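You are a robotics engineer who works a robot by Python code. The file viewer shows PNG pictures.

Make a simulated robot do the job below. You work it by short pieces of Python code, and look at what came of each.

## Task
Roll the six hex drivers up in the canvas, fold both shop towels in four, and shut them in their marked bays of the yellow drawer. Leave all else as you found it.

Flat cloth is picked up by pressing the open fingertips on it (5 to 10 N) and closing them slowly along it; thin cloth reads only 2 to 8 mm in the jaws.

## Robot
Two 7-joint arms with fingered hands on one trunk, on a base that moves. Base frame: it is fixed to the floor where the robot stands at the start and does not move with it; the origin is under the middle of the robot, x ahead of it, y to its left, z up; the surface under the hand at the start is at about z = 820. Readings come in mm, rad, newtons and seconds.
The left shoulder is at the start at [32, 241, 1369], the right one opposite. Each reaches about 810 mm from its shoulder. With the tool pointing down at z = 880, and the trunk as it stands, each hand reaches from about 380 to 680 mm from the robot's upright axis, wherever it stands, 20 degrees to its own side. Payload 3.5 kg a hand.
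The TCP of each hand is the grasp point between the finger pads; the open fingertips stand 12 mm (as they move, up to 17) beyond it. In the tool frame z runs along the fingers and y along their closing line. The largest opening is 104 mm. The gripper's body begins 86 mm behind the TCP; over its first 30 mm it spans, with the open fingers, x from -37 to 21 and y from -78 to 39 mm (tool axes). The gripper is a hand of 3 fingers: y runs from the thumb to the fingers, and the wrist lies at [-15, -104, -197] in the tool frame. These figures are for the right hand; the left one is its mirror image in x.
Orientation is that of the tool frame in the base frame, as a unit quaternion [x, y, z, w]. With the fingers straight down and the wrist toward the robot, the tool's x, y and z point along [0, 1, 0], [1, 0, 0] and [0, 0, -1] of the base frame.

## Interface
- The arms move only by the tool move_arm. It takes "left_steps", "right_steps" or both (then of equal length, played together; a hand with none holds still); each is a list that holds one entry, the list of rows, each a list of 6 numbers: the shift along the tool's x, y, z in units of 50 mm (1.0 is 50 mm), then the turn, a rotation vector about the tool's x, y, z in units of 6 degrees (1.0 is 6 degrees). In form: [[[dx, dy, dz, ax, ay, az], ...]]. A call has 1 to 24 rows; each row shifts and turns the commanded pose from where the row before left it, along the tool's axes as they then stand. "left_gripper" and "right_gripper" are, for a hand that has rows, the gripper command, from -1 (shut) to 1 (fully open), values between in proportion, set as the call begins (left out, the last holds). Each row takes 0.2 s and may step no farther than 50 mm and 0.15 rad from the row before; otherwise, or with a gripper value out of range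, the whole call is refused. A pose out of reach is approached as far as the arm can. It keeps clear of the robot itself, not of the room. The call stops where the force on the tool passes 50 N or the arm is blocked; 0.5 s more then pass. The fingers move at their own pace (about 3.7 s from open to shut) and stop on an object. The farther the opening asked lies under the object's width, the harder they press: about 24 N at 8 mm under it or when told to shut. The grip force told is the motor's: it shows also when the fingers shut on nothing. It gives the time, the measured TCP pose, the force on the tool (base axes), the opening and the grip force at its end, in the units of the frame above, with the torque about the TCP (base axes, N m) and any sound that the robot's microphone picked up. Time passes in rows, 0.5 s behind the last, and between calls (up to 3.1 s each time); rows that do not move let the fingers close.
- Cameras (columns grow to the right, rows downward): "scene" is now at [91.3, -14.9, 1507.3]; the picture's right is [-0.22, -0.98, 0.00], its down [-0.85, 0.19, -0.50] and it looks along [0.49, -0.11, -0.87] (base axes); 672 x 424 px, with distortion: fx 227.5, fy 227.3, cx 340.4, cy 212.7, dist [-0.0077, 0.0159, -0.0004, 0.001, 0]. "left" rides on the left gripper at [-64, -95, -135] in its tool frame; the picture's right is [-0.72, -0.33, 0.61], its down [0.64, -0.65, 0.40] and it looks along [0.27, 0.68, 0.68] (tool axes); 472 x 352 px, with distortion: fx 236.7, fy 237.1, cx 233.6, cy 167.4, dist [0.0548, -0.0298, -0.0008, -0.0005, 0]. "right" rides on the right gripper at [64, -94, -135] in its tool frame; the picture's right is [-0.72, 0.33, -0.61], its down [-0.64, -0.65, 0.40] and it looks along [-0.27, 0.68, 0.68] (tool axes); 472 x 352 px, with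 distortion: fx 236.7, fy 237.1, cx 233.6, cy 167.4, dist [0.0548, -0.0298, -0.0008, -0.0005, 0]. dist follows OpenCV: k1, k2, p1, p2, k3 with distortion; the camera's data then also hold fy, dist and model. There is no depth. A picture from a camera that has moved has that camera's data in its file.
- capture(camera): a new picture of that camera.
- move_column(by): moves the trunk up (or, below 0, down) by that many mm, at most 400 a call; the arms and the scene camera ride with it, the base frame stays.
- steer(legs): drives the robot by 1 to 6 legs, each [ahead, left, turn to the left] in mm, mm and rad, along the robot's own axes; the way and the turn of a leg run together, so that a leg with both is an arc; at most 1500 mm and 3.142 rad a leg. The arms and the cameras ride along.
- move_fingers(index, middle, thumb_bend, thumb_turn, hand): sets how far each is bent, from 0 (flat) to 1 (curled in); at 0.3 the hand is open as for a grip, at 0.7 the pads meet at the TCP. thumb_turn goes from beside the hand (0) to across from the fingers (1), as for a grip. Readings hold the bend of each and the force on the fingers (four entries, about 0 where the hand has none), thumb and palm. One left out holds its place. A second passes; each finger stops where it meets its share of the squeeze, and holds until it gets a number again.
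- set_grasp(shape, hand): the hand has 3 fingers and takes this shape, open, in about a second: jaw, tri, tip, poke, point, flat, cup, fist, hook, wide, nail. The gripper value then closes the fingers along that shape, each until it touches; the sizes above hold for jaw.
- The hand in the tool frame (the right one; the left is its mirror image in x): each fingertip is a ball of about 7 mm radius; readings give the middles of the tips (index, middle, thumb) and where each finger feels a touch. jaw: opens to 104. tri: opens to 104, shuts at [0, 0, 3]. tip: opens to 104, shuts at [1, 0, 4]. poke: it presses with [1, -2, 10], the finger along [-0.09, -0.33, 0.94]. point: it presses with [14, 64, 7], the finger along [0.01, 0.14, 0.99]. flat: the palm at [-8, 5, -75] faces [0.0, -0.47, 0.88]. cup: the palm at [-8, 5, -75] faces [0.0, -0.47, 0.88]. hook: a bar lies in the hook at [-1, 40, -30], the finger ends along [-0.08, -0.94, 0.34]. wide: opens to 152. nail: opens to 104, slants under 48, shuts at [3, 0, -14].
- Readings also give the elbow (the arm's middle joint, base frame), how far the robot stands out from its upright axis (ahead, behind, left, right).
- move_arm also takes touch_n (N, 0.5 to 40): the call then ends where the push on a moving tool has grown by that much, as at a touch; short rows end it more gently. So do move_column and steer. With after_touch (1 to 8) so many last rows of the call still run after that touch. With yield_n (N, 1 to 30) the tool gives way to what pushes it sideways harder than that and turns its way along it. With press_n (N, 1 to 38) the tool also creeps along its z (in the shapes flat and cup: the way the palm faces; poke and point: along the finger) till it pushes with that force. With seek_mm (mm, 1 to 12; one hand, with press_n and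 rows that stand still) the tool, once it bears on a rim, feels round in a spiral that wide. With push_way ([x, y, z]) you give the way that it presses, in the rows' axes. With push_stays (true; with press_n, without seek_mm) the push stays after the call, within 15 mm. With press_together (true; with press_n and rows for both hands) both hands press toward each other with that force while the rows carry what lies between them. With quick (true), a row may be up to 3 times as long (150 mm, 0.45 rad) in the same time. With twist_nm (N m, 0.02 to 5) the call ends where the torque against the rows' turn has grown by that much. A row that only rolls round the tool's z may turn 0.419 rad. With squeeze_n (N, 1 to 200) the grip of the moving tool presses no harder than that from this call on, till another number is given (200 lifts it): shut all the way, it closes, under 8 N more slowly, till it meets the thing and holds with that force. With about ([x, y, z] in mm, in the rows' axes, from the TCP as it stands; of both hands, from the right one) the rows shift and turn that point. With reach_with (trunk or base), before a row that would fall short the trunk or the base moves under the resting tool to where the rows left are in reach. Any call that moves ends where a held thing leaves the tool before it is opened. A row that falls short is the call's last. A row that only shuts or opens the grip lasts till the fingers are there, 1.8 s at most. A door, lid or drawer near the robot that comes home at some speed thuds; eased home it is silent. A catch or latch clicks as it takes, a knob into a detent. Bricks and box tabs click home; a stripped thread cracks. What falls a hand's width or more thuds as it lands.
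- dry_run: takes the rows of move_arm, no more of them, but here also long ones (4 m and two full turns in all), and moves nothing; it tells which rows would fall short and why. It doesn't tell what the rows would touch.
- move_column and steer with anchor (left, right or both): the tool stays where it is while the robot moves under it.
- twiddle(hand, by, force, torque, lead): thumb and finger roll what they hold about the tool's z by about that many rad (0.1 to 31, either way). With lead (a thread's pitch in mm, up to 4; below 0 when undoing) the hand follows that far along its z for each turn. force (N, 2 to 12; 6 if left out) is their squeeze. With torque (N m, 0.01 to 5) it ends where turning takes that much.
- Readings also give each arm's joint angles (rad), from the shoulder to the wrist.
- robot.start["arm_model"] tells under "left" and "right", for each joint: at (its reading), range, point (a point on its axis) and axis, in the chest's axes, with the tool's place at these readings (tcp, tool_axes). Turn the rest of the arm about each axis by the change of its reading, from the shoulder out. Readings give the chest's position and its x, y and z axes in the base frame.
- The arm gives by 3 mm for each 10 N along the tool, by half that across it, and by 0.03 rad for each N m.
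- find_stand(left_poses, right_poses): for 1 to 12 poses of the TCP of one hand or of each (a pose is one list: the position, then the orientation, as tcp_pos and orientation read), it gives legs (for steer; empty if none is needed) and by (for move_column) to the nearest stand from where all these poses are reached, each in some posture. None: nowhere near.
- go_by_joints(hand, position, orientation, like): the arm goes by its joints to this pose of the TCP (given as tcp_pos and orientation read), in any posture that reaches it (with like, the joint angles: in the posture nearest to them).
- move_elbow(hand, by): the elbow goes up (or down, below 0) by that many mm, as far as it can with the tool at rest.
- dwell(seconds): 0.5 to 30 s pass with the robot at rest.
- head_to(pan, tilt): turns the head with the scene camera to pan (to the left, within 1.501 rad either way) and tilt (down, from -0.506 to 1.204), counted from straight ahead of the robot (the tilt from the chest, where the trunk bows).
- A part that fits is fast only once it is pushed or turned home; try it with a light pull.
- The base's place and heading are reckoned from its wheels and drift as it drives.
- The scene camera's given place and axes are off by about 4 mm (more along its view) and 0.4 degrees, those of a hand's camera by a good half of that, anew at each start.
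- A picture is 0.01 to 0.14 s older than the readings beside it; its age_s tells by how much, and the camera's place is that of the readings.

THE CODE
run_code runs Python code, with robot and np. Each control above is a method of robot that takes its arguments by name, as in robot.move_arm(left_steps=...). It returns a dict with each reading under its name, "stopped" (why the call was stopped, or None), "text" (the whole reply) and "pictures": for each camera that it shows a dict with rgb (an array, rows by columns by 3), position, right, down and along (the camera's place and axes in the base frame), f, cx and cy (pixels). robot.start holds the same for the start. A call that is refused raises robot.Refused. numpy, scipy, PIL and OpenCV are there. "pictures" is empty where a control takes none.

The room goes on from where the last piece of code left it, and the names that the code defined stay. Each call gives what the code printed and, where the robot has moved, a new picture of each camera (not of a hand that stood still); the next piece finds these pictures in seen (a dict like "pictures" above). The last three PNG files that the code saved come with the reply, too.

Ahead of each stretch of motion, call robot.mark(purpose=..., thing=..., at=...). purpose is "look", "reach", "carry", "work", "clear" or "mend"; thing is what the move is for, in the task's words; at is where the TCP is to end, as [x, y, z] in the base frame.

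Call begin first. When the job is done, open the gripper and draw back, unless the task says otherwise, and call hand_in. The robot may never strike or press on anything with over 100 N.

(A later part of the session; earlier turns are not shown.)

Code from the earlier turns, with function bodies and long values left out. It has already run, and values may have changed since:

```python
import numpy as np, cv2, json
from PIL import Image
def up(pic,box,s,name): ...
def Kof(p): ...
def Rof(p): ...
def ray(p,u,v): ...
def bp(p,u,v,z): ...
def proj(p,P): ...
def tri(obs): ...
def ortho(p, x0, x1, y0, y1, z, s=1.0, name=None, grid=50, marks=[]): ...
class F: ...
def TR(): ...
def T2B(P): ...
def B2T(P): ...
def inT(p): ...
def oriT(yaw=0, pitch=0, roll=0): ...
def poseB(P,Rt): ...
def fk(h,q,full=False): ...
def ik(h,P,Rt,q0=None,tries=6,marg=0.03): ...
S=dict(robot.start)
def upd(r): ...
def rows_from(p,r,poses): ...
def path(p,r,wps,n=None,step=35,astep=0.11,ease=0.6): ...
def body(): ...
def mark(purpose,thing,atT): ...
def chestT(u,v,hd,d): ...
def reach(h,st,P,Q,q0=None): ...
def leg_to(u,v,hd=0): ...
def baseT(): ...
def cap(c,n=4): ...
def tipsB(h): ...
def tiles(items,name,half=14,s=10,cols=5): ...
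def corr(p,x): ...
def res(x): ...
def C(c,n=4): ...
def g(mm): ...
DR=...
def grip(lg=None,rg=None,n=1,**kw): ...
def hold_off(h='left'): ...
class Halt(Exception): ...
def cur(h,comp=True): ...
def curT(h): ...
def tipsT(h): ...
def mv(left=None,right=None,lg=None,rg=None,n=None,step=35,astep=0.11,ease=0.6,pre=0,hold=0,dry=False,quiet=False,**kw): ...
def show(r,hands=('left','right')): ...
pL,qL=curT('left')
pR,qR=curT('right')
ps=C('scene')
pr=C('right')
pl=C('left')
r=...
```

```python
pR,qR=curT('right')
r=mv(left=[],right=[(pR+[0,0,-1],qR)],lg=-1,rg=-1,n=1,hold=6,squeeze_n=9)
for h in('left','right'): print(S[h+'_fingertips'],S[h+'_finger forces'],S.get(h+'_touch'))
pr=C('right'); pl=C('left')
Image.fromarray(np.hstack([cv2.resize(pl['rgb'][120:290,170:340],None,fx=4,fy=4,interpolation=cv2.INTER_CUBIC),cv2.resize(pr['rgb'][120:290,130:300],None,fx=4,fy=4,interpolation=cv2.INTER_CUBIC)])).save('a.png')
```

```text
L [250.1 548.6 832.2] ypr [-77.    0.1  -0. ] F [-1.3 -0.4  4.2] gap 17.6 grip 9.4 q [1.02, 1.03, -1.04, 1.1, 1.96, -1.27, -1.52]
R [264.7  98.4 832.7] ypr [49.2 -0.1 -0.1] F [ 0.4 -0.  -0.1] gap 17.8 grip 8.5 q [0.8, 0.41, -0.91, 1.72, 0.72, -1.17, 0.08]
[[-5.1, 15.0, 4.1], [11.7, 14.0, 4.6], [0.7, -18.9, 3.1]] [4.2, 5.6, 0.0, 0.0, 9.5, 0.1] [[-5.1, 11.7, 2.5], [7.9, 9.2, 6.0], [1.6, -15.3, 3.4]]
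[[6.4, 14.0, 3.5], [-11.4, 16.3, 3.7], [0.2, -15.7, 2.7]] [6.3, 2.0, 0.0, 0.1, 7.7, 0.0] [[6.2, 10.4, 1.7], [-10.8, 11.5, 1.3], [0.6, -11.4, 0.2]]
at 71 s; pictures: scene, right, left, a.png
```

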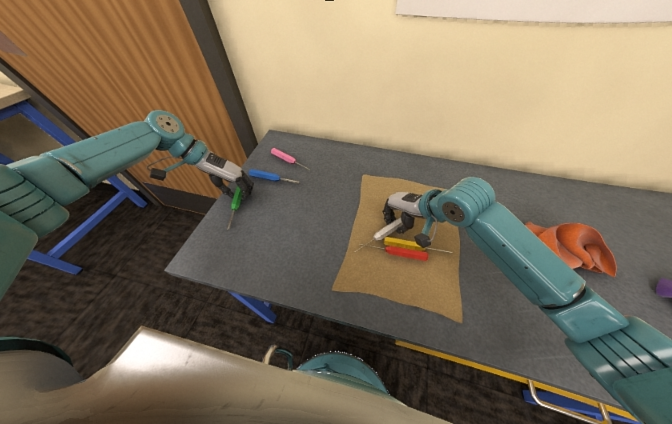

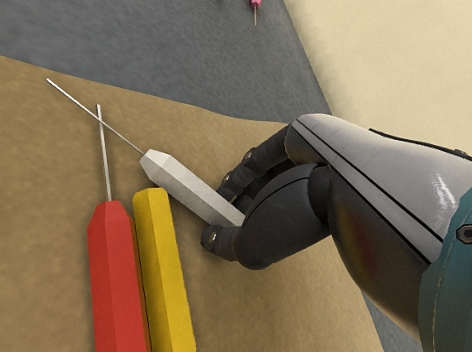

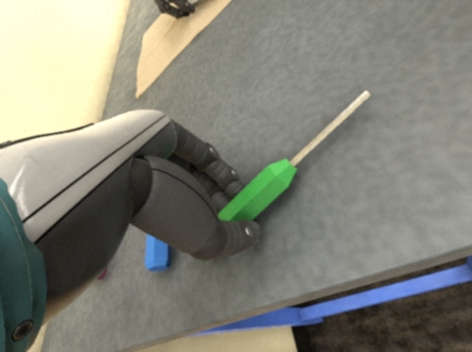

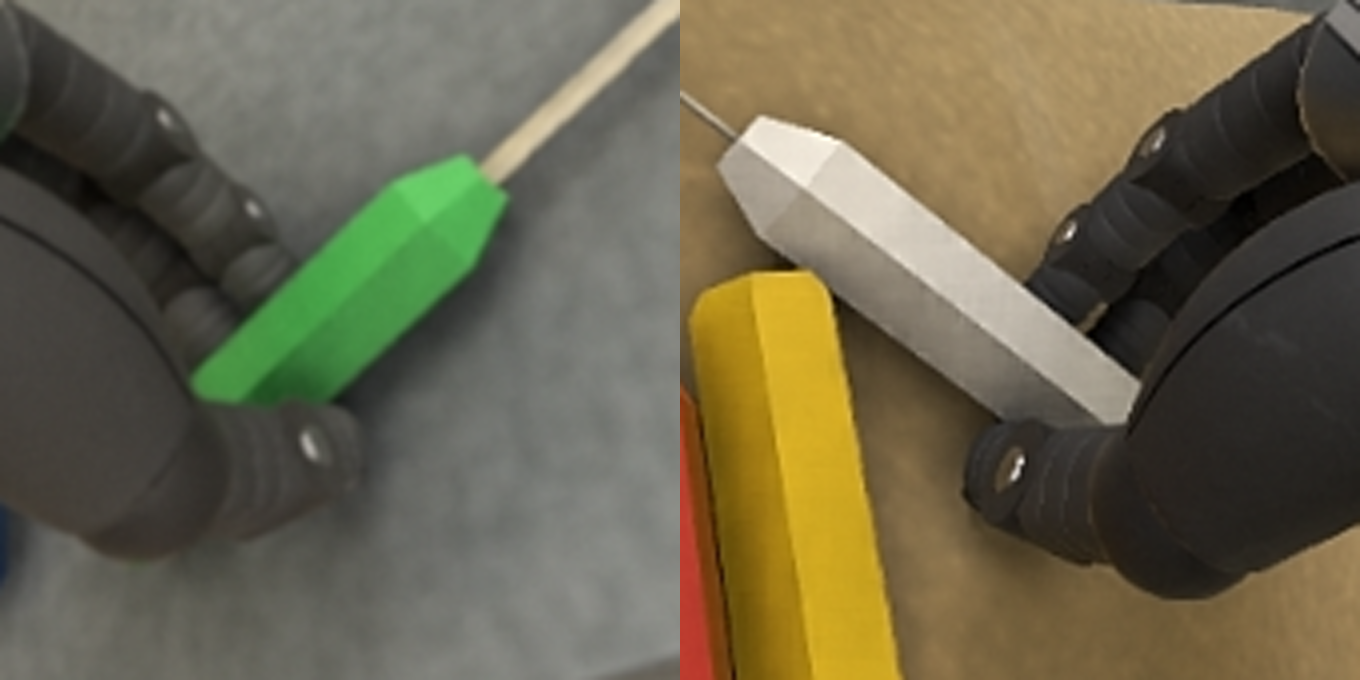

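```python
pL,qL=curT('left'); pR,qR=curT('right'); offR=hold_off('right'); print(offR)
mark('carry','white hex driver',[168,44,856])
r=mv(left=[(pL+[0,-2,30],qL),([245,470,872],oriT(-55)),([230,350,880],oriT(-25))],right=[(pR+[0,0,30],qR),([205,66,876],oriT(22)),([168.5-offR,45,868],oriT(2)),([168.5-offR,44,856],oriT(2))],step=22,astep=0.08)
for h in('left','right'): print(S[h+'_fingertips'],S[h+'_finger forces'],S.get(h+'_touch'))
pr=C('right'); a=ortho(pr,100,300,-80,220,853,3.5,'b.png',grid=20)
```

```text
-0.27499999999999947
L [230.2 350.4 879.7] ypr [-24.9   0.1   0.1] F [-0.2  0.4 -1.3] gap 16.8 grip 8.6 q [1.01, 1.04, -1.18, 2.11, 0.79, -1.02, 0.67]
R [168.3  44.6 855.3] ypr [ 2.1 -0.1 -0.2] F [-0.1 -0.  -0.4] gap 17.6 grip 8.7 q [0.52, 0.44, -0.92, 2.26, 0.04, -1.75, 0.98]
[[-5.1, 15.0, 4.1], [11.7, 14.0, 4.6], [0.7, -18.9, 3.1]] [4.1, 4.2, 0.0, 0.0, 8.7, 0.0] [[-7.2, 10.3, 0.9], [10.2, 8.5, 0.9], [0.2, -12.7, 0.8]]
[[6.4, 14.0, 3.5], [-11.4, 16.3, 3.7], [0.2, -15.7, 2.7]] [6.2, 2.0, 0.0, 0.0, 7.6, 0.1] [[6.3, 10.1, 1.7], [-11.2, 10.7, 0.2], [0.2, -11.6, -0.8]]
at 74 s; pictures: scene, right, left, b.png
```

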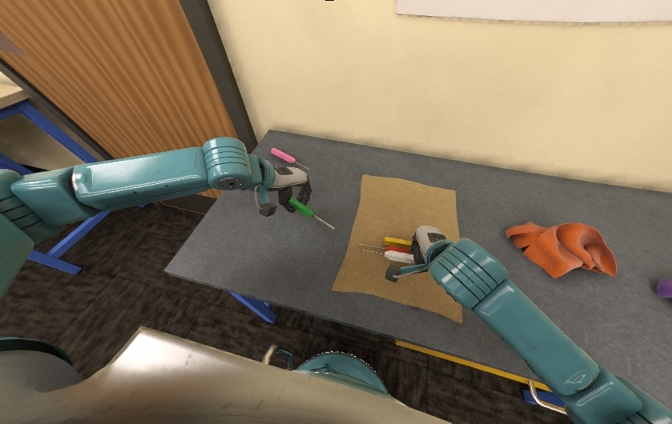

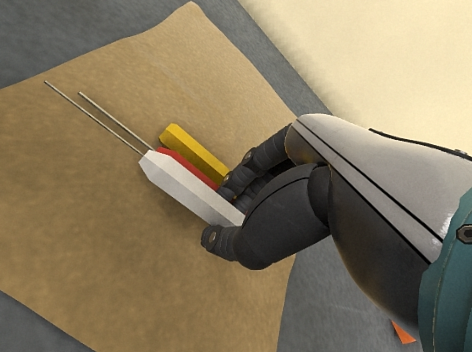

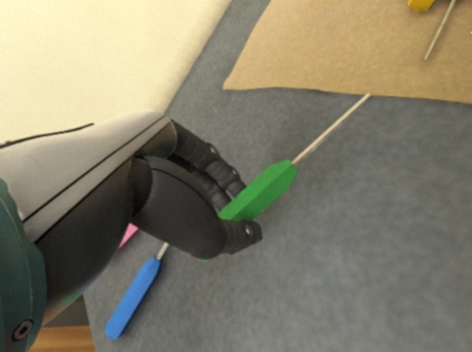

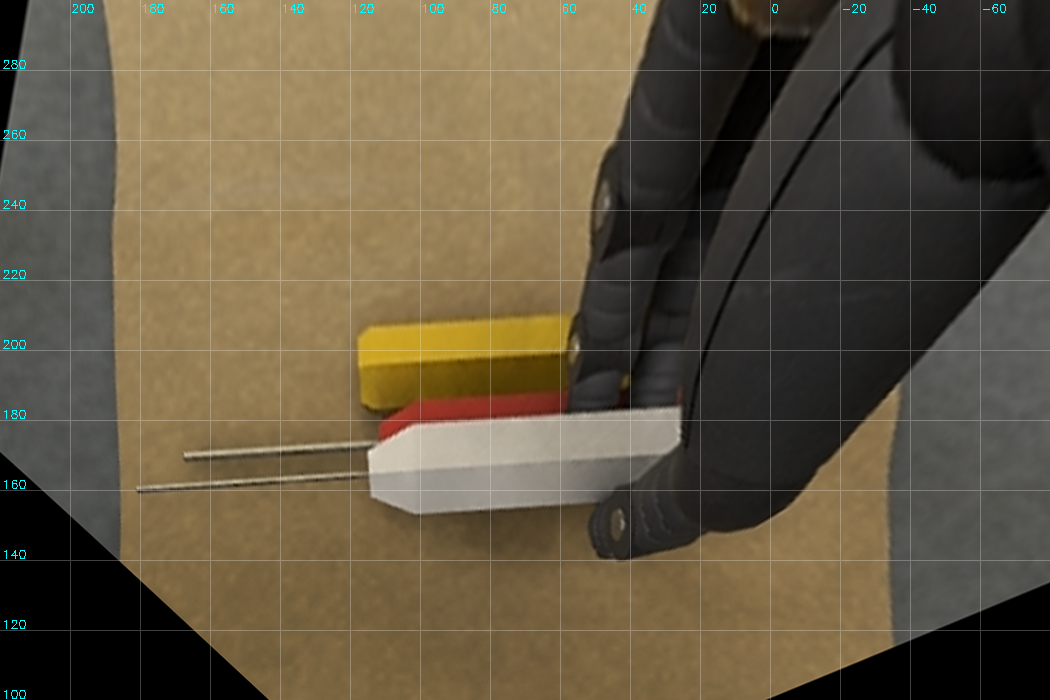

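```python
mark('clear','white hex driver',[150,-140,930])
r=grip(rg=g(29))
pR,qR=curT('right')
r=mv(right=[(pR+[0,-2,30],qR),([170,-150,920],oriT(50))],step=30)
ps=C('scene'); pr=C('right'); a=ortho(ps,40,360,-110,260,831,3,'a.png',grid=20); a=ortho(pr,40,360,-110,260,831,3,'b.png',grid=20)
```

```text
R [168.5  44.6 855.8] ypr [ 2.1 -0.1 -0.2] F [-0.1 -0.   0.1] gap 26.9 grip 0.2 q [0.52, 0.44, -0.92, 2.27, 0.04, -1.75, 0.98]
R [ 170.4 -149.9  919.6] ypr [50.  -0.3 -0.2] F [ 0.8  0.  -0.3] gap 27.1 grip 0.1 q [0.3, 1.35, -0.34, 2.18, 1.43, -0.93, -0.23]
at 78 s; pictures: scene, right, a.png, b.png
```

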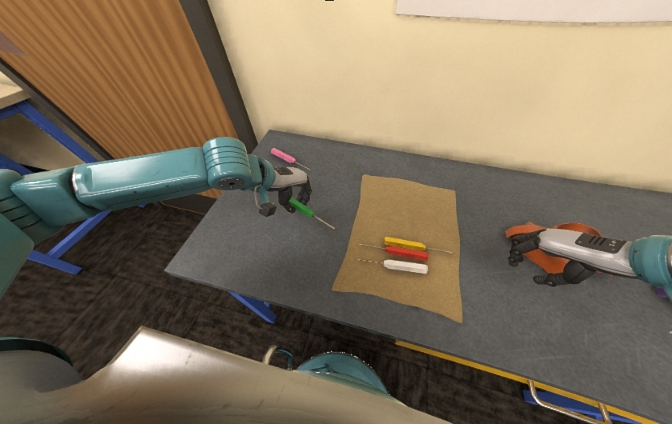

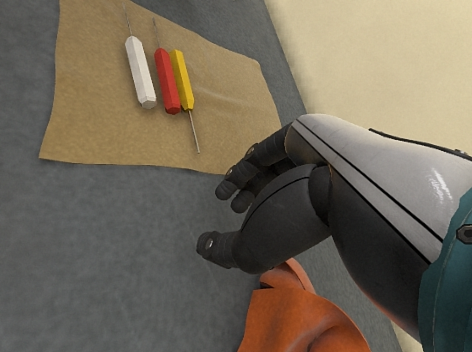

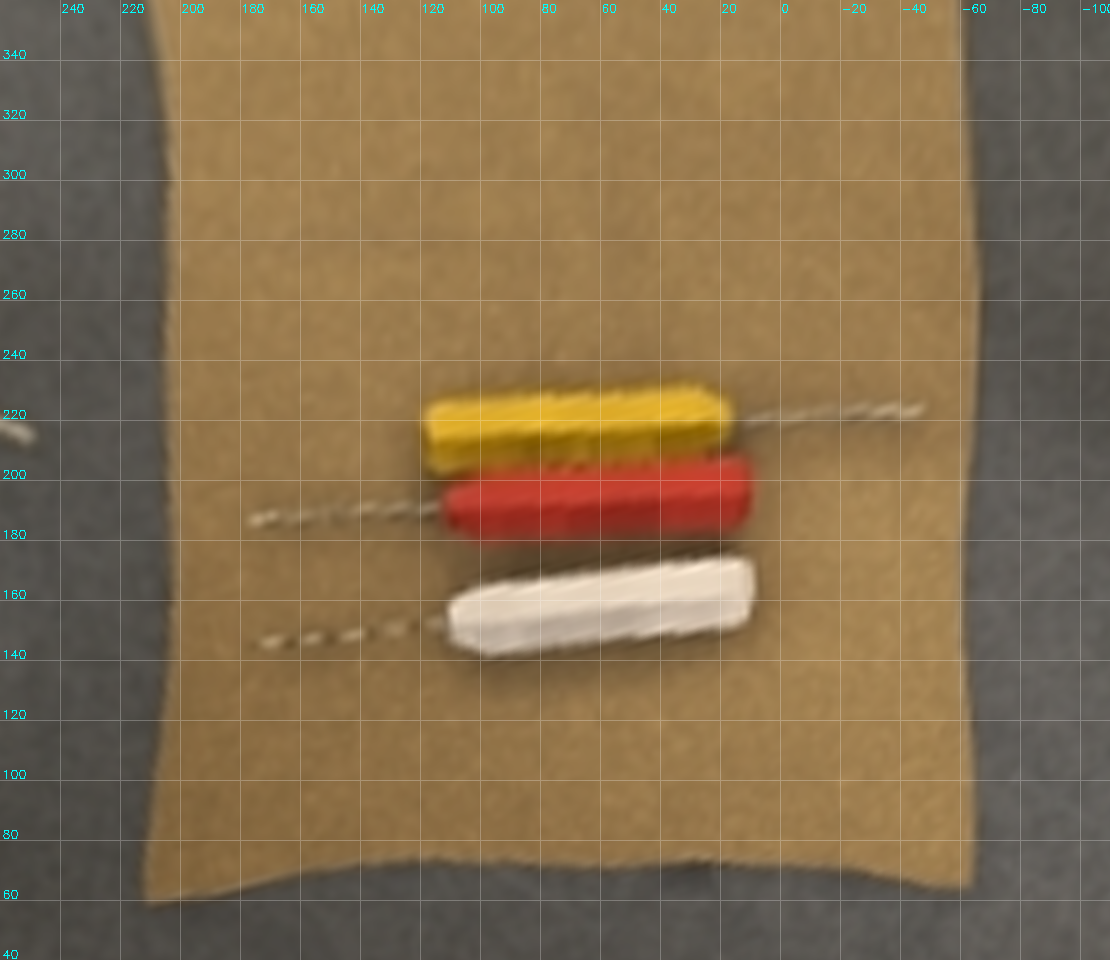

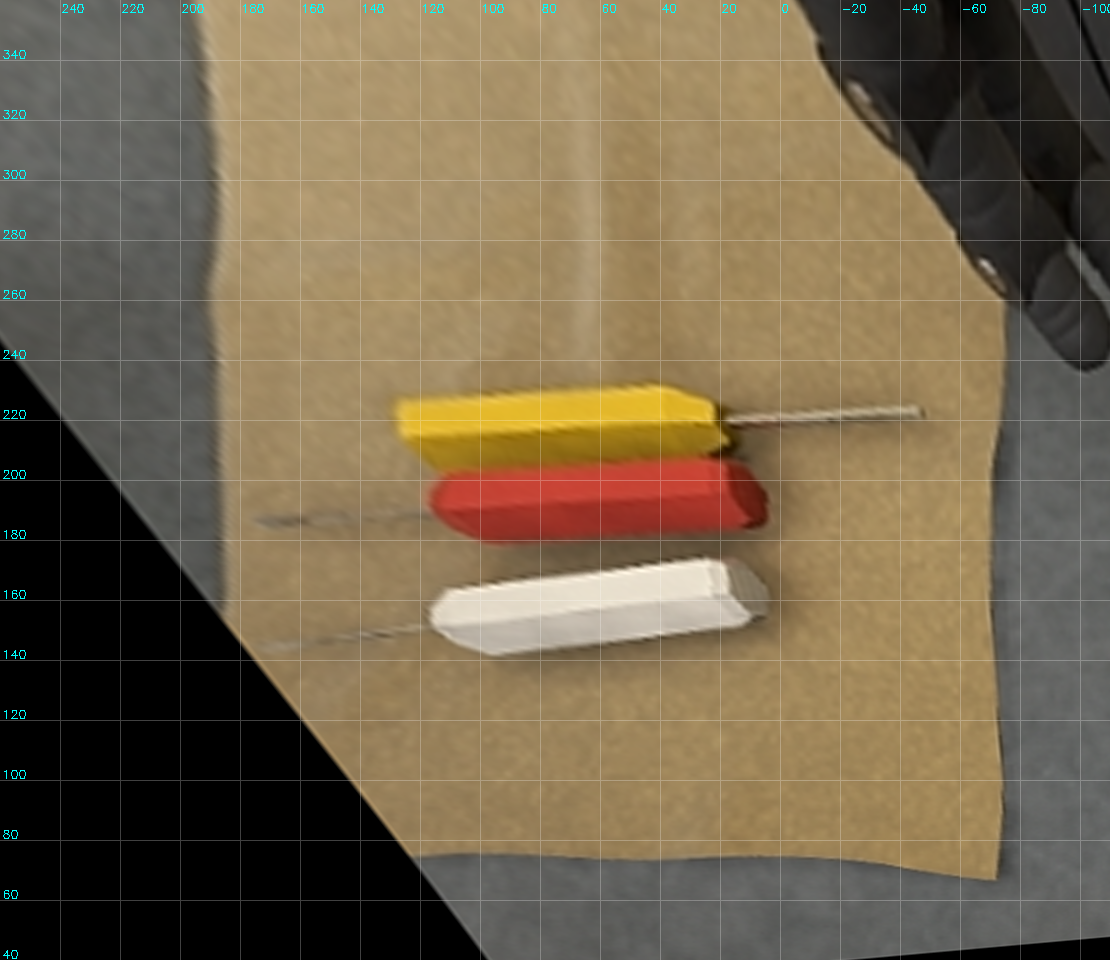

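```python
def shaft_dir(h='left',zt=0.5):
    p=C(h); P,Q=curT(h)
    q=dict(p); q['position']=Q.inv().apply(p['position']-P)
    for k in('right','down','along'): q[k]=Q.inv().apply(p[k])
    return q
q=shaft_dir(); a=bp(q,366,96,0.5); b=bp(q,293,163,0.5); print(a,b)
ang=np.degrees(np.arctan2(a[1]-b[1],-(a[0]-b[0]))); print('shaft yaw in hand',ang)
off=hold_off(); print(off)
mark('carry','green hex driver',[177,70,855])
yw=4-ang
r=mv(left=[([195,170,884],oriT(-8)),([175.5-off,74,874],oriT(yw)),([175.5-off,71,855],oriT(yw))],step=22,astep=0.08)
pl=C('left'); a=ortho(pl,100,300,-80,220,854,3.5,'b.png',grid=20)
```

```text
[-113.9    6.     0.5] [-52.9   1.6   0.5]
shaft yaw in hand 4.0574437179461205
-2.1999999999999993
L [178.3  70.9 854.2] ypr [ 0.  -0.2  0.1] F [ 0.1  1.4 -0.4] gap 16.8 grip 9.1 q [0.98, 0.03, -1.41, 1.8, 0.21, -1.79, 1.44]
at 82 s; pictures: scene, left, b.png
```

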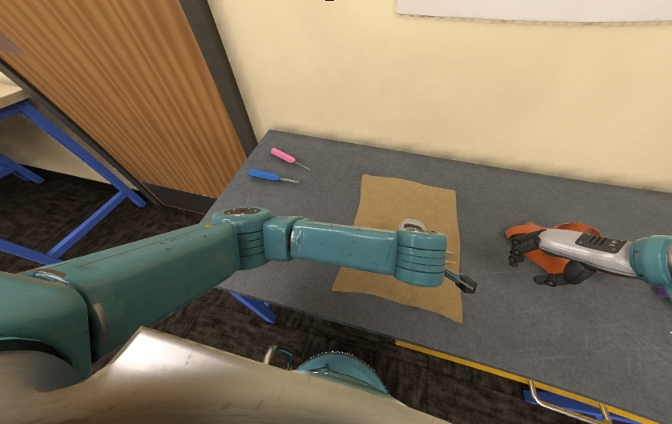

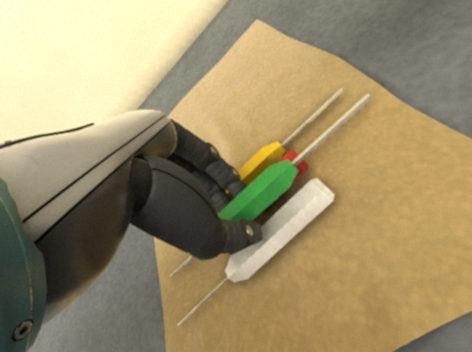

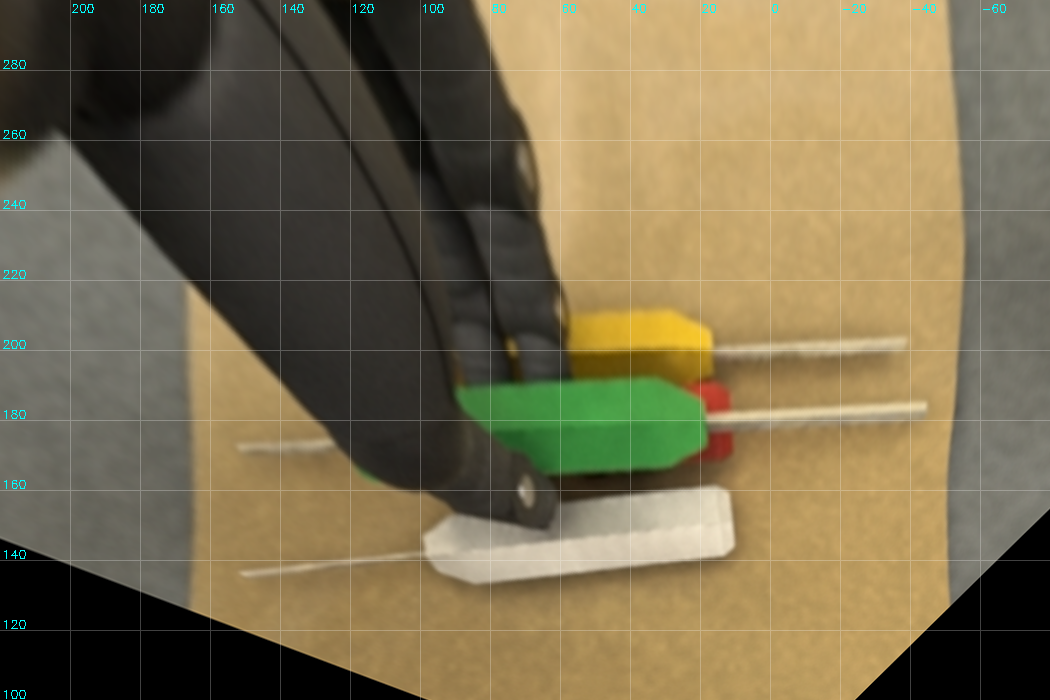

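```python
mark('clear','green hex driver',[180,75,890])
r=grip(lg=g(28))
p,q=curT('left'); u,v,yw=DR['blue']; u=347
mark('reach','blue hex driver',[u,v,831])
r=mv(left=[(p+[2,4,32],q),([270,300,905],oriT(0)),([u,v-4,875],oriT(yw)),([u,v,831],oriT(yw))],lg=g(44),step=34)
print(S['left_finger forces'])
ps=C('scene'); a=ortho(ps,40,360,-110,260,835,3,'a.png',grid=20)
```

```text
L [178.3  70.9 854.2] ypr [ 0.  -0.2  0.1] F [ 0.3  1.5 -0.3] gap 27.7 grip 0.1 q [0.98, 0.03, -1.41, 1.8, 0.21, -1.79, 1.44]
L [346.3 516.7 832.2] ypr [-0.7  0.   0. ] F [0.  0.9 2.1] gap 42.6 grip 0.0 q [0.94, 0.95, -0.98, 1.45, 0.87, -0.86, 0.49]
[0.0, 0.1, 0.0, 0.0, 2.6, 0.0]
at 87 s; pictures: scene, left, a.png
```

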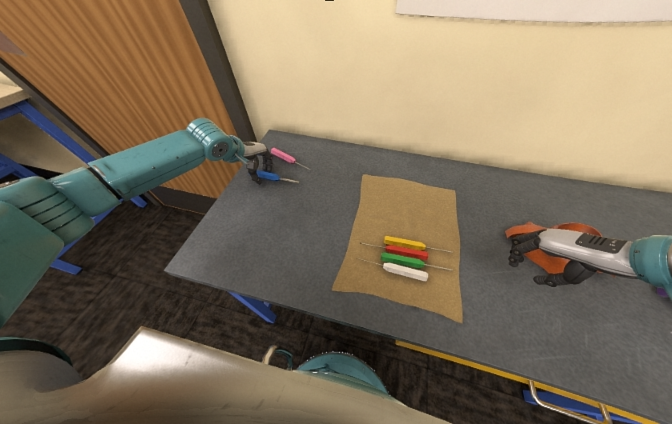

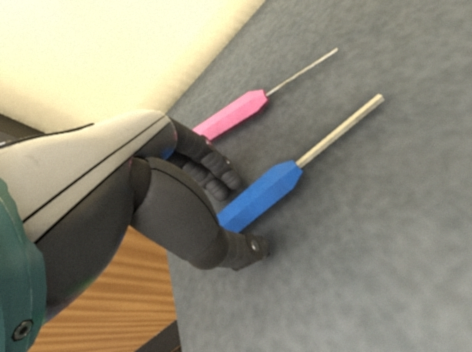

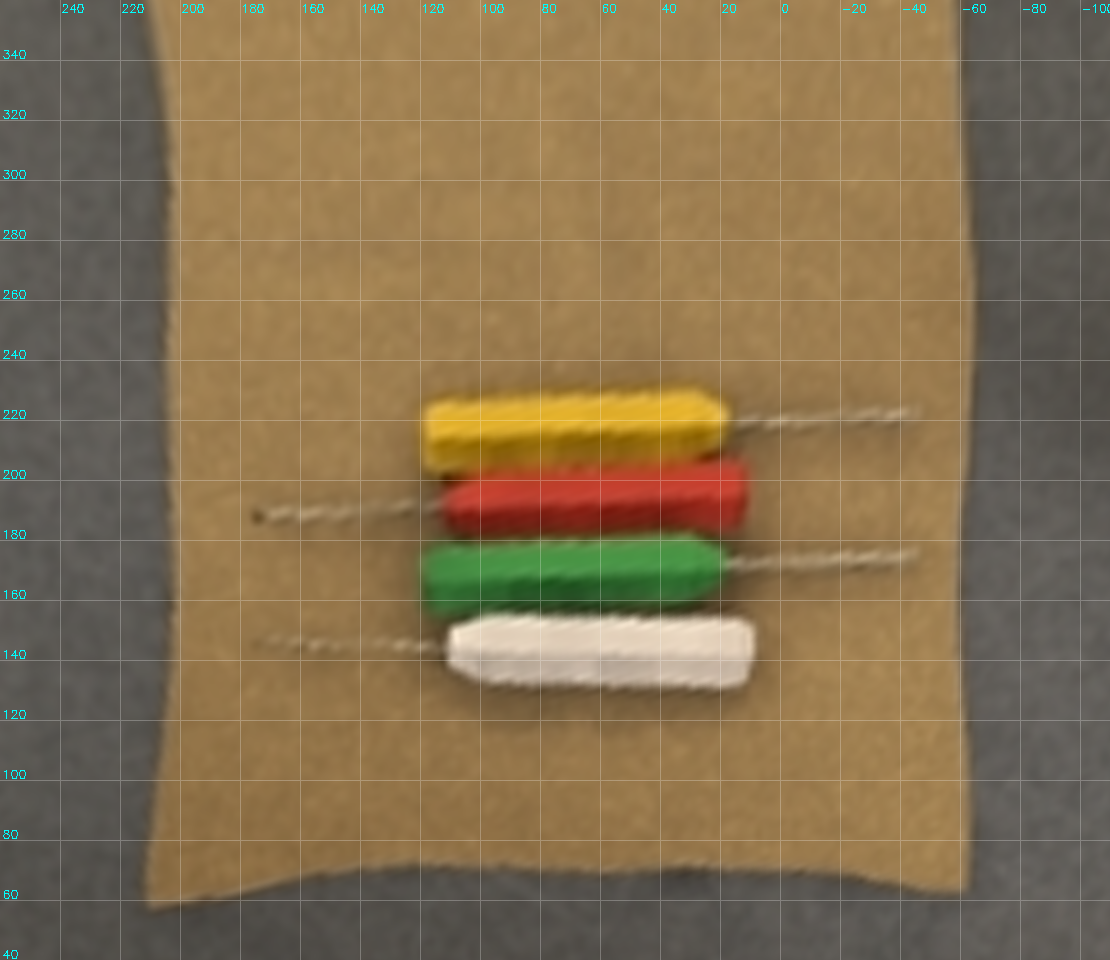

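```python
r=grip(lg=-1,squeeze_n=9)
off=hold_off(); print(off,S['left_fingertips'],S.get('left_touch'))
p,q=curT('left')
mark('carry','blue hex driver',[182,72,854])
r=mv(left=[(p+[0,-3,30],q),([270,310,878],oriT(0)),([186-off,95,880],oriT(1)),([181.5-off,72,862],oriT(1))],step=26)
print(S['left_fingertips'],S.get('left_touch'))
pl=C('left'); a=ortho(pl,100,300,-80,220,861,3.5,'b.png',grid=20)
```

```text
L [346.  516.9 832.2] ypr [-0.7 -0.1  0.1] F [-1.5  0.2  2.7] gap 18.5 grip 9.3 q [0.94, 0.95, -0.98, 1.46, 0.87, -0.87, 0.49]
-3.1500000000000004 [[-5.6, 14.2, 3.2], [11.1, 12.2, 4.0], [-0.6, -19.5, 3.3]] [[-5.8, 10.3, 0.5], [10.8, 8.3, 0.9], [-1.1, -16.9, 5.2]]
L [183.2  72.8 862.8] ypr [ 1.   0.3 -0.3] F [-0.5  0.6 -0.6] gap 17.0 grip 9.2 q [0.95, 0.02, -1.35, 1.8, 0.18, -1.81, 1.39]
[[-5.6, 14.2, 3.2], [10.3, 13.1, 3.2], [-0.6, -19.5, 3.3]] [[-6.4, 8.9, 1.0], [9.9, 7.9, 0.9], [0.2, -14.4, 1.0]]
at 94 s; pictures: scene, left, b.png
```

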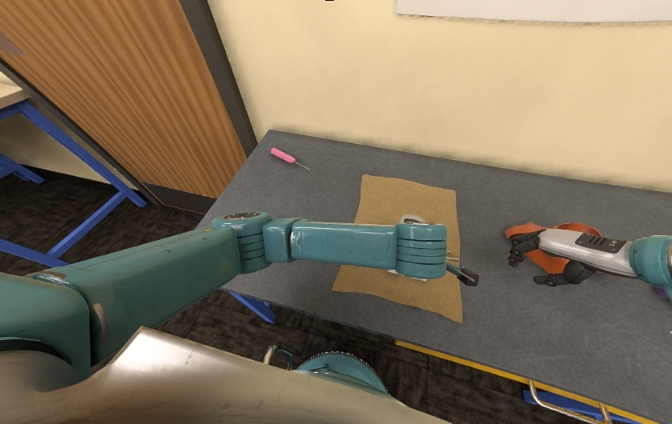

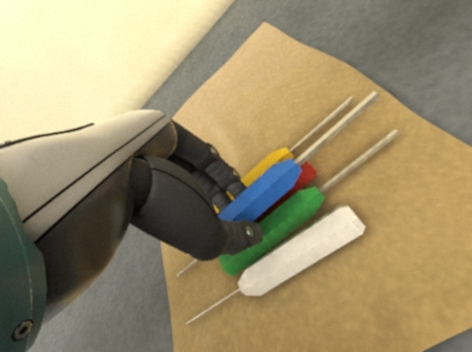

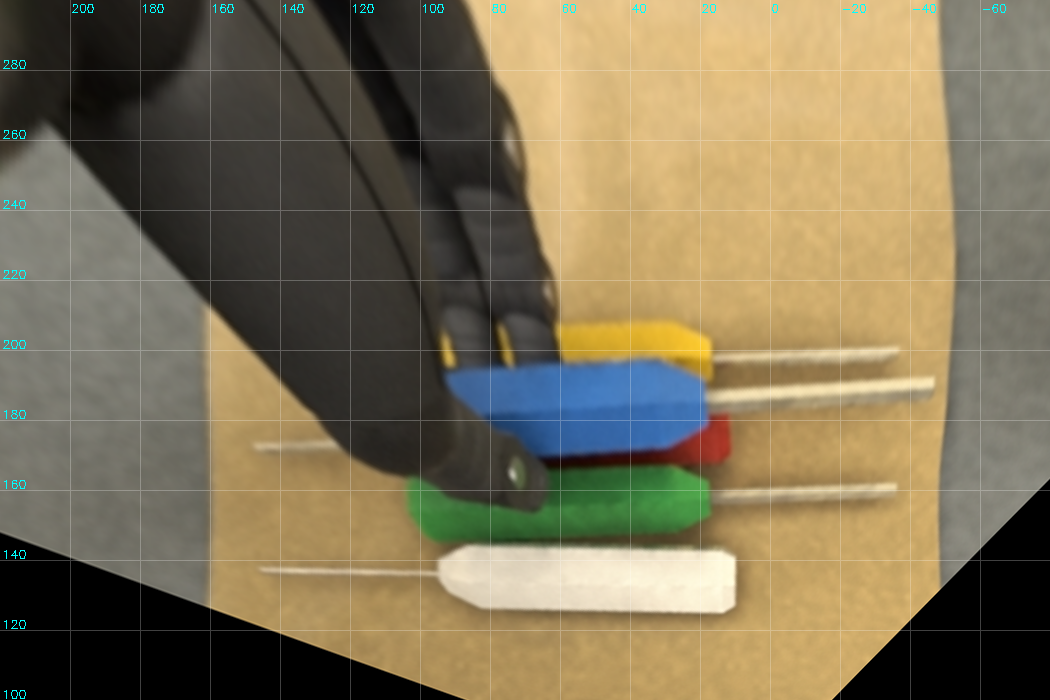

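```python
r=mv(left=[([183,72.5,854],oriT(-0.7))],n=3,ease=0.3)
mark('clear','blue hex driver',[185,76,895])
r=grip(lg=g(28))
p,q=curT('left'); u,v,yw=DR['pink']; u=445
W=[(p+[2,3,32],q),([320,290,905],oriT(-10)),([u-3,v-4,870],oriT(yw)),([u,v,831],oriT(yw))]
r=mv(left=W,step=34,dry=True)
ps=C('scene'); pl=C('left'); a=ortho(pl,100,300,-80,220,850,3.5,'b.png',grid=20)
```

```text
L [183.1  72.3 854.4] ypr [-0.6 -0.1  0.4] F [-0.3 -0.3 -1.4] gap 17.0 grip 8.8 q [0.95, 0.02, -1.37, 1.79, 0.18, -1.78, 1.38]
L [183.   72.3 853.4] ypr [-1.1 -0.1  0.4] F [-0.1  0.4  0.3] gap 27.3 grip 0.0 q [0.95, 0.03, -1.37, 1.79, 0.18, -1.78, 1.37]
19 rows every row is in reach
left fingertips at the last pose, as now bent (base frame): [[1170.0, 149.0, 827.0], [1182.0, 161.0, 827.0], [1144.0, 184.0, 828.0]]
at 97 s; pictures: scene, left, b.png
```

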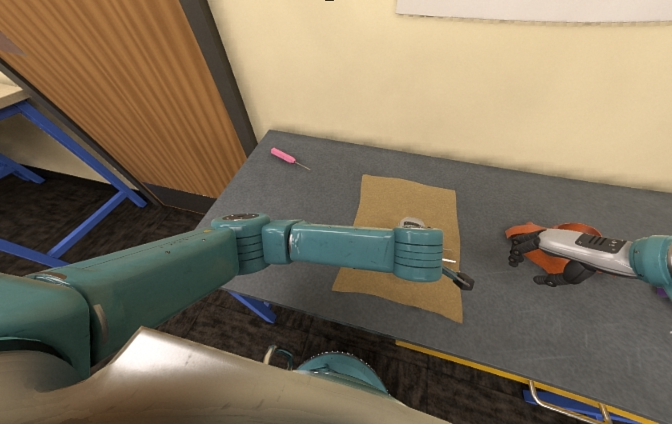

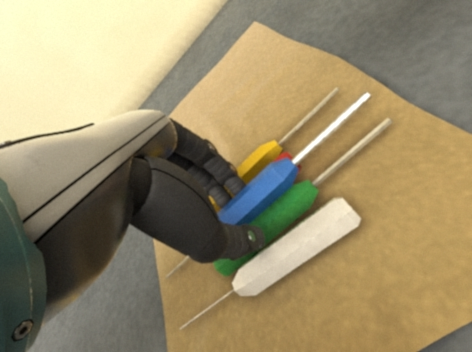

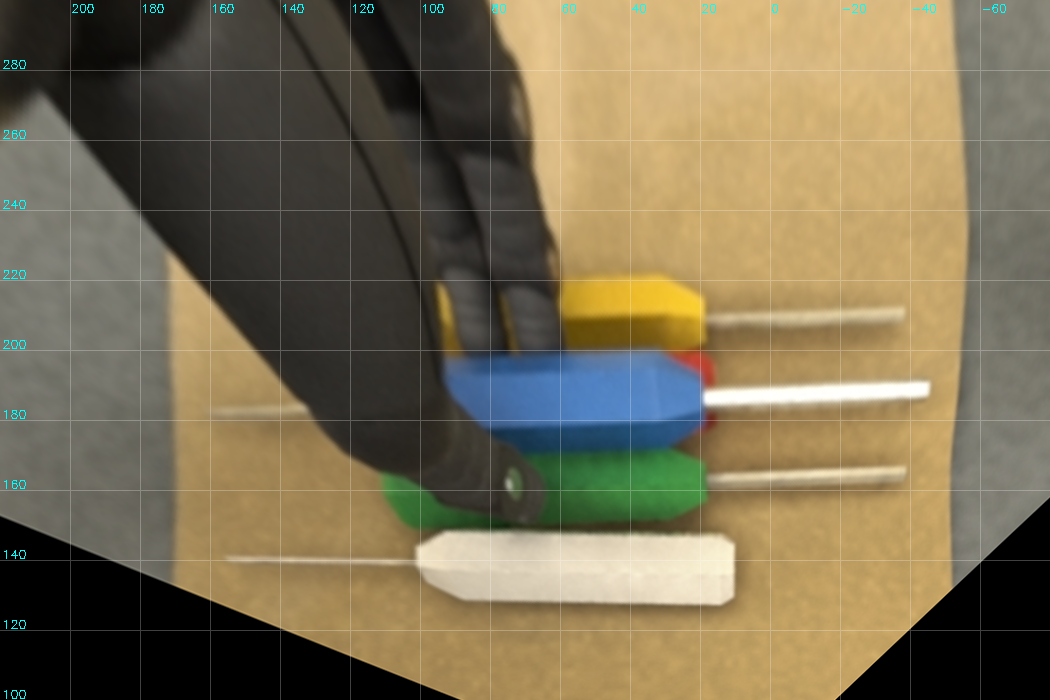

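```python
mark('reach','pink hex driver',[u,v,831])
r=mv(left=W,lg=g(44),step=34)
print(S['left_finger forces'])
ps=C('scene'); a=ortho(ps,40,360,-110,260,850,3,'a.png',grid=20)
pl=C('left'); a=ortho(pl,380,520,360,600,831,3.5,'b.png',grid=20)
```

```text
L [443.8 496.  832.2] ypr [-20.7   0.   -0.1] F [-1.   0.3  2.2] gap 43.3 grip 0.0 q [1.22, 0.49, -0.86, 0.54, 1.31, -0.86, -0.58]
[0.1, 0.3, 0.1, 0.1, 2.0, 0.0]
at 102 s; pictures: scene, left, a.png, b.png
```

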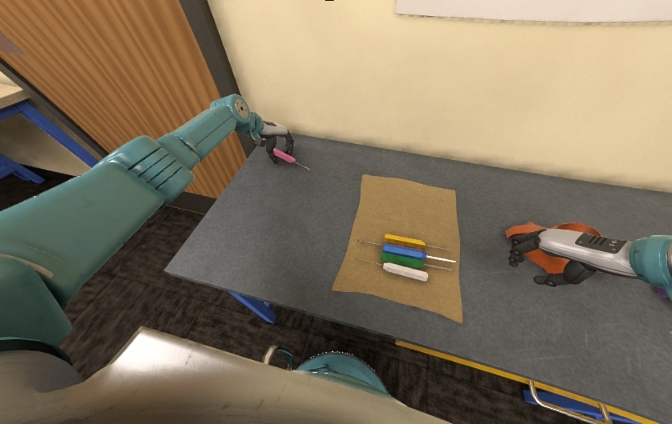

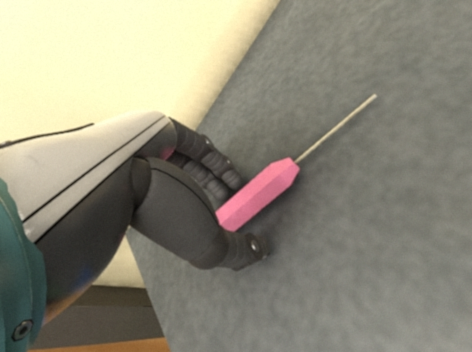

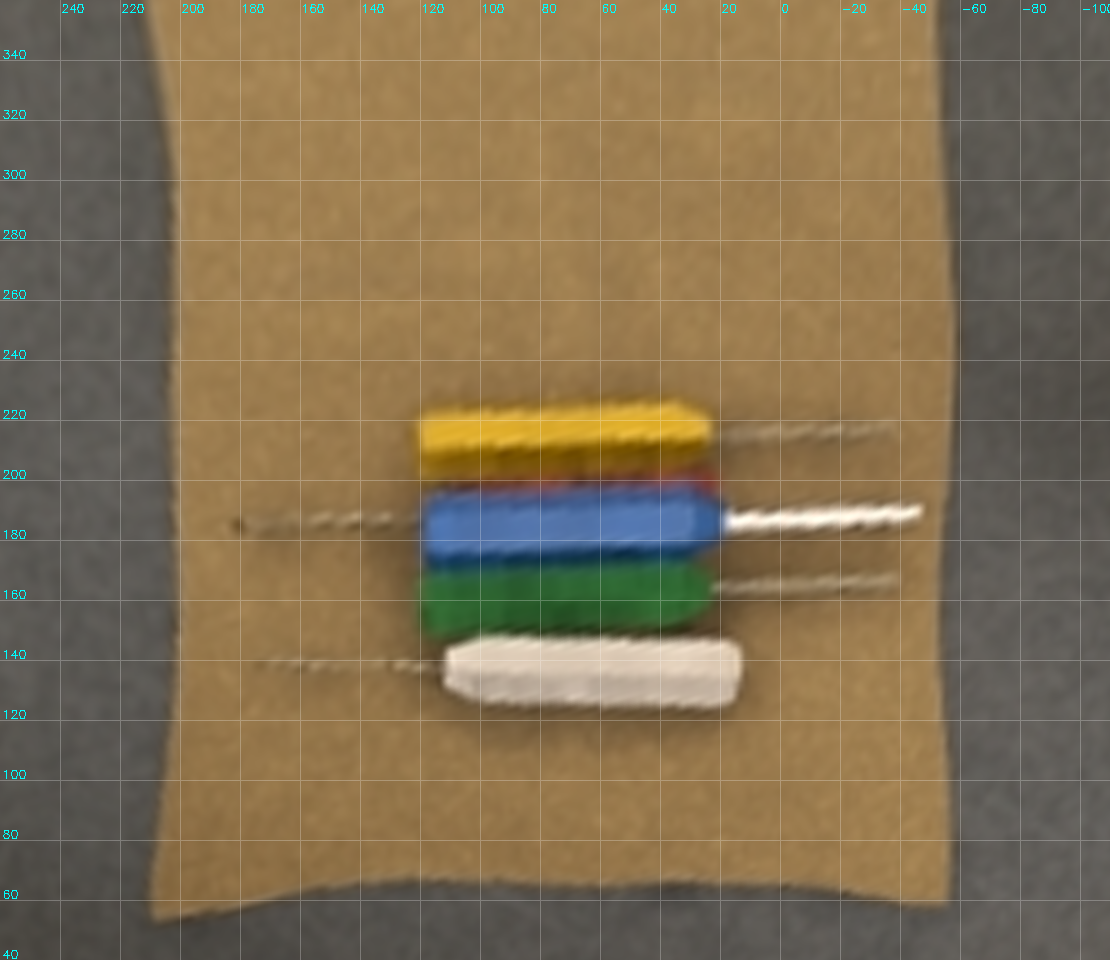

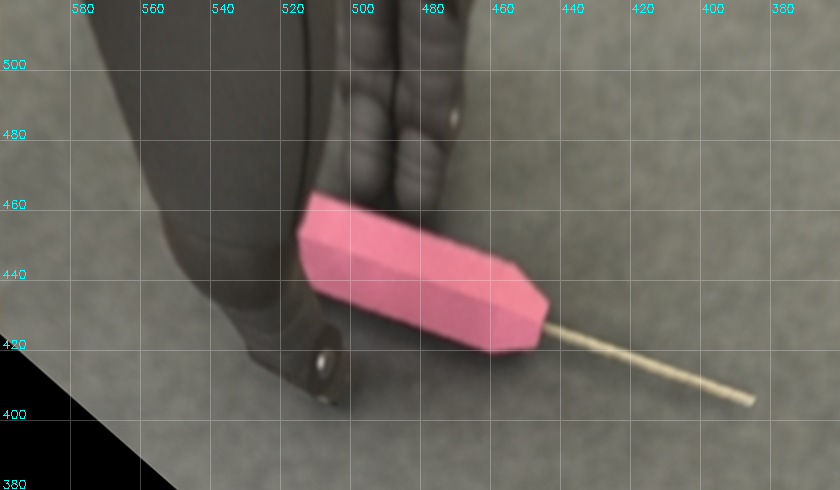

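```python
r=grip(lg=-1,squeeze_n=9)
off=hold_off(); print(off,S['left_fingertips'],S.get('left_touch'))
p,q=curT('left'); Q=oriT(1,28)
T=np.array([210.5,73,868])-Q.apply([0,off,1])
mark('carry','pink hex driver',T-[0,0,9])
W=[(p+[-4,-3,30],q),([330,300,878],oriT(-10,10)),(T+[6,22,16],oriT(1,26)),(T,Q)]
r=mv(left=W,step=26,dry=True)
r=mv(left=W,step=26)
print(S['left_fingertips'],S.get('left_touch'),tipsT('left'))
pl=C('left'); a=ortho(pl,100,300,-80,220,868,3.5,'b.png',grid=20)
```

```text
L [443.8 496.1 832.1] ypr [-20.7   0.1   0. ] F [-0.6  0.2  1.7] gap 18.1 grip 9.0 q [1.22, 0.49, -0.86, 0.54, 1.31, -0.86, -0.58]
-2.1500000000000004 [[-6.1, 14.5, 4.8], [11.4, 12.1, 4.3], [-1.0, -17.6, 3.0]] [[-5.7, 11.3, 1.6], [11.4, 9.1, 3.0], [-0.6, -15.0, 2.9]]
22 rows every row is in reach
left fingertips at the last pose, as now bent (base frame): [[782.0, -131.0, 857.0], [787.0, -113.0, 857.0], [757.0, -115.0, 873.0]]
L [212.4  73.9 867. ] ypr [ 0.7 27.7 -0.2] F [-2.5 -0.6  1.6] gap 17.4 grip 9.0 q [1.22, -0.03, -1.29, 1.34, 0.88, -1.66, 1.24]
[[-6.1, 14.5, 4.8], [10.9, 13.0, 4.6], [1.2, -19.2, 2.9]] [[-6.0, 9.3, 0.8], [11.2, 9.0, 0.3], [1.3, -14.4, 1.1]] [[223.   67.9 856. ]
 [221.6  84.9 856.8]
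 [194.   74.9 873.4]]
at 109 s; pictures: scene, left, b.png
```

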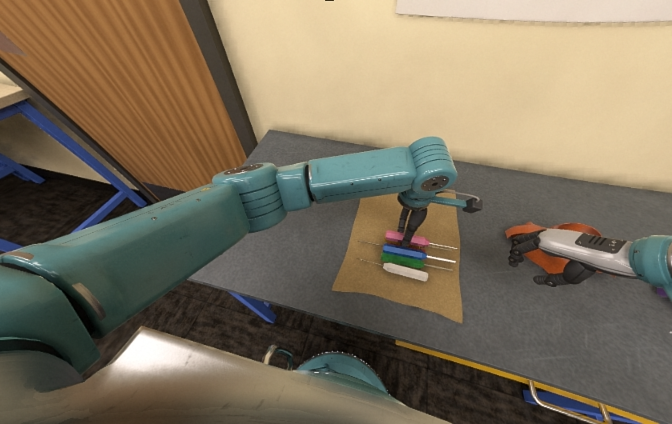

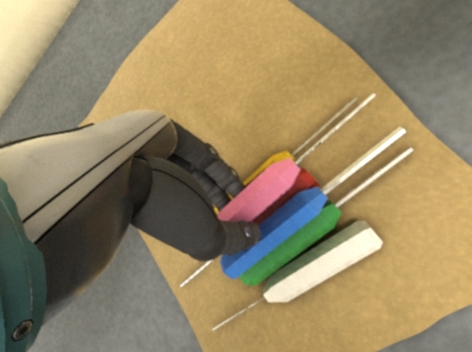

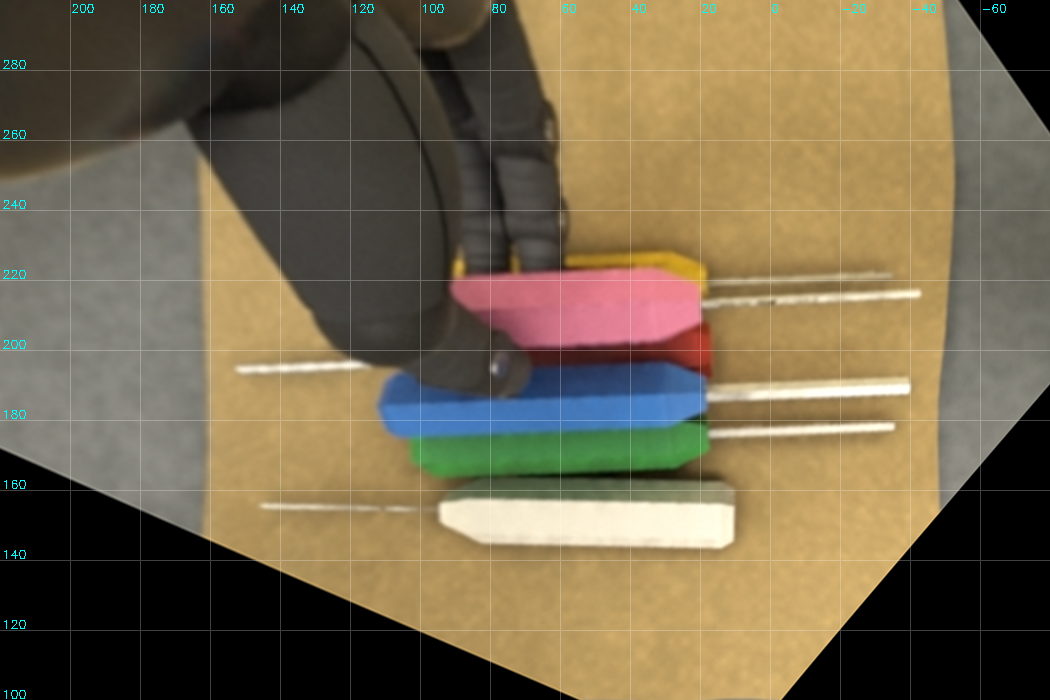

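```python
p,q=curT('left')
r=mv(left=[(p+[-1,0,-5],q)],n=2,ease=0,quiet=True)
mark('clear','pink hex driver',[130,220,915])
r=grip(lg=g(26))
p,q=curT('left')
r=mv(left=[(p+[10,0,30],q),([160,230,915],oriT(-60,5))],step=28)
ps=C('scene'); a=ortho(ps,20,470,-130,280,835,2.4,'a.png',grid=20); pl=C('left'); a=ortho(pl,20,470,-130,280,835,2.4,'b.png',grid=20)
```

```text
L [211.   73.5 862. ] ypr [ 0.6 27.7 -0.3] F [-3.2 -0.8  1.8] gap 25.0 grip 0.1 q [1.21, -0.03, -1.3, 1.34, 0.87, -1.66, 1.24]
L [158.5 229.6 916.1] ypr [-59.7   5.2  -0.1] F [-0.6 -0.1  0. ] gap 25.4 grip 0.1 q [1.19, 0.78, -1.27, 2.2, 1.08, -1.18, 0.3]
at 114 s; pictures: scene, left, a.png, b.png
```

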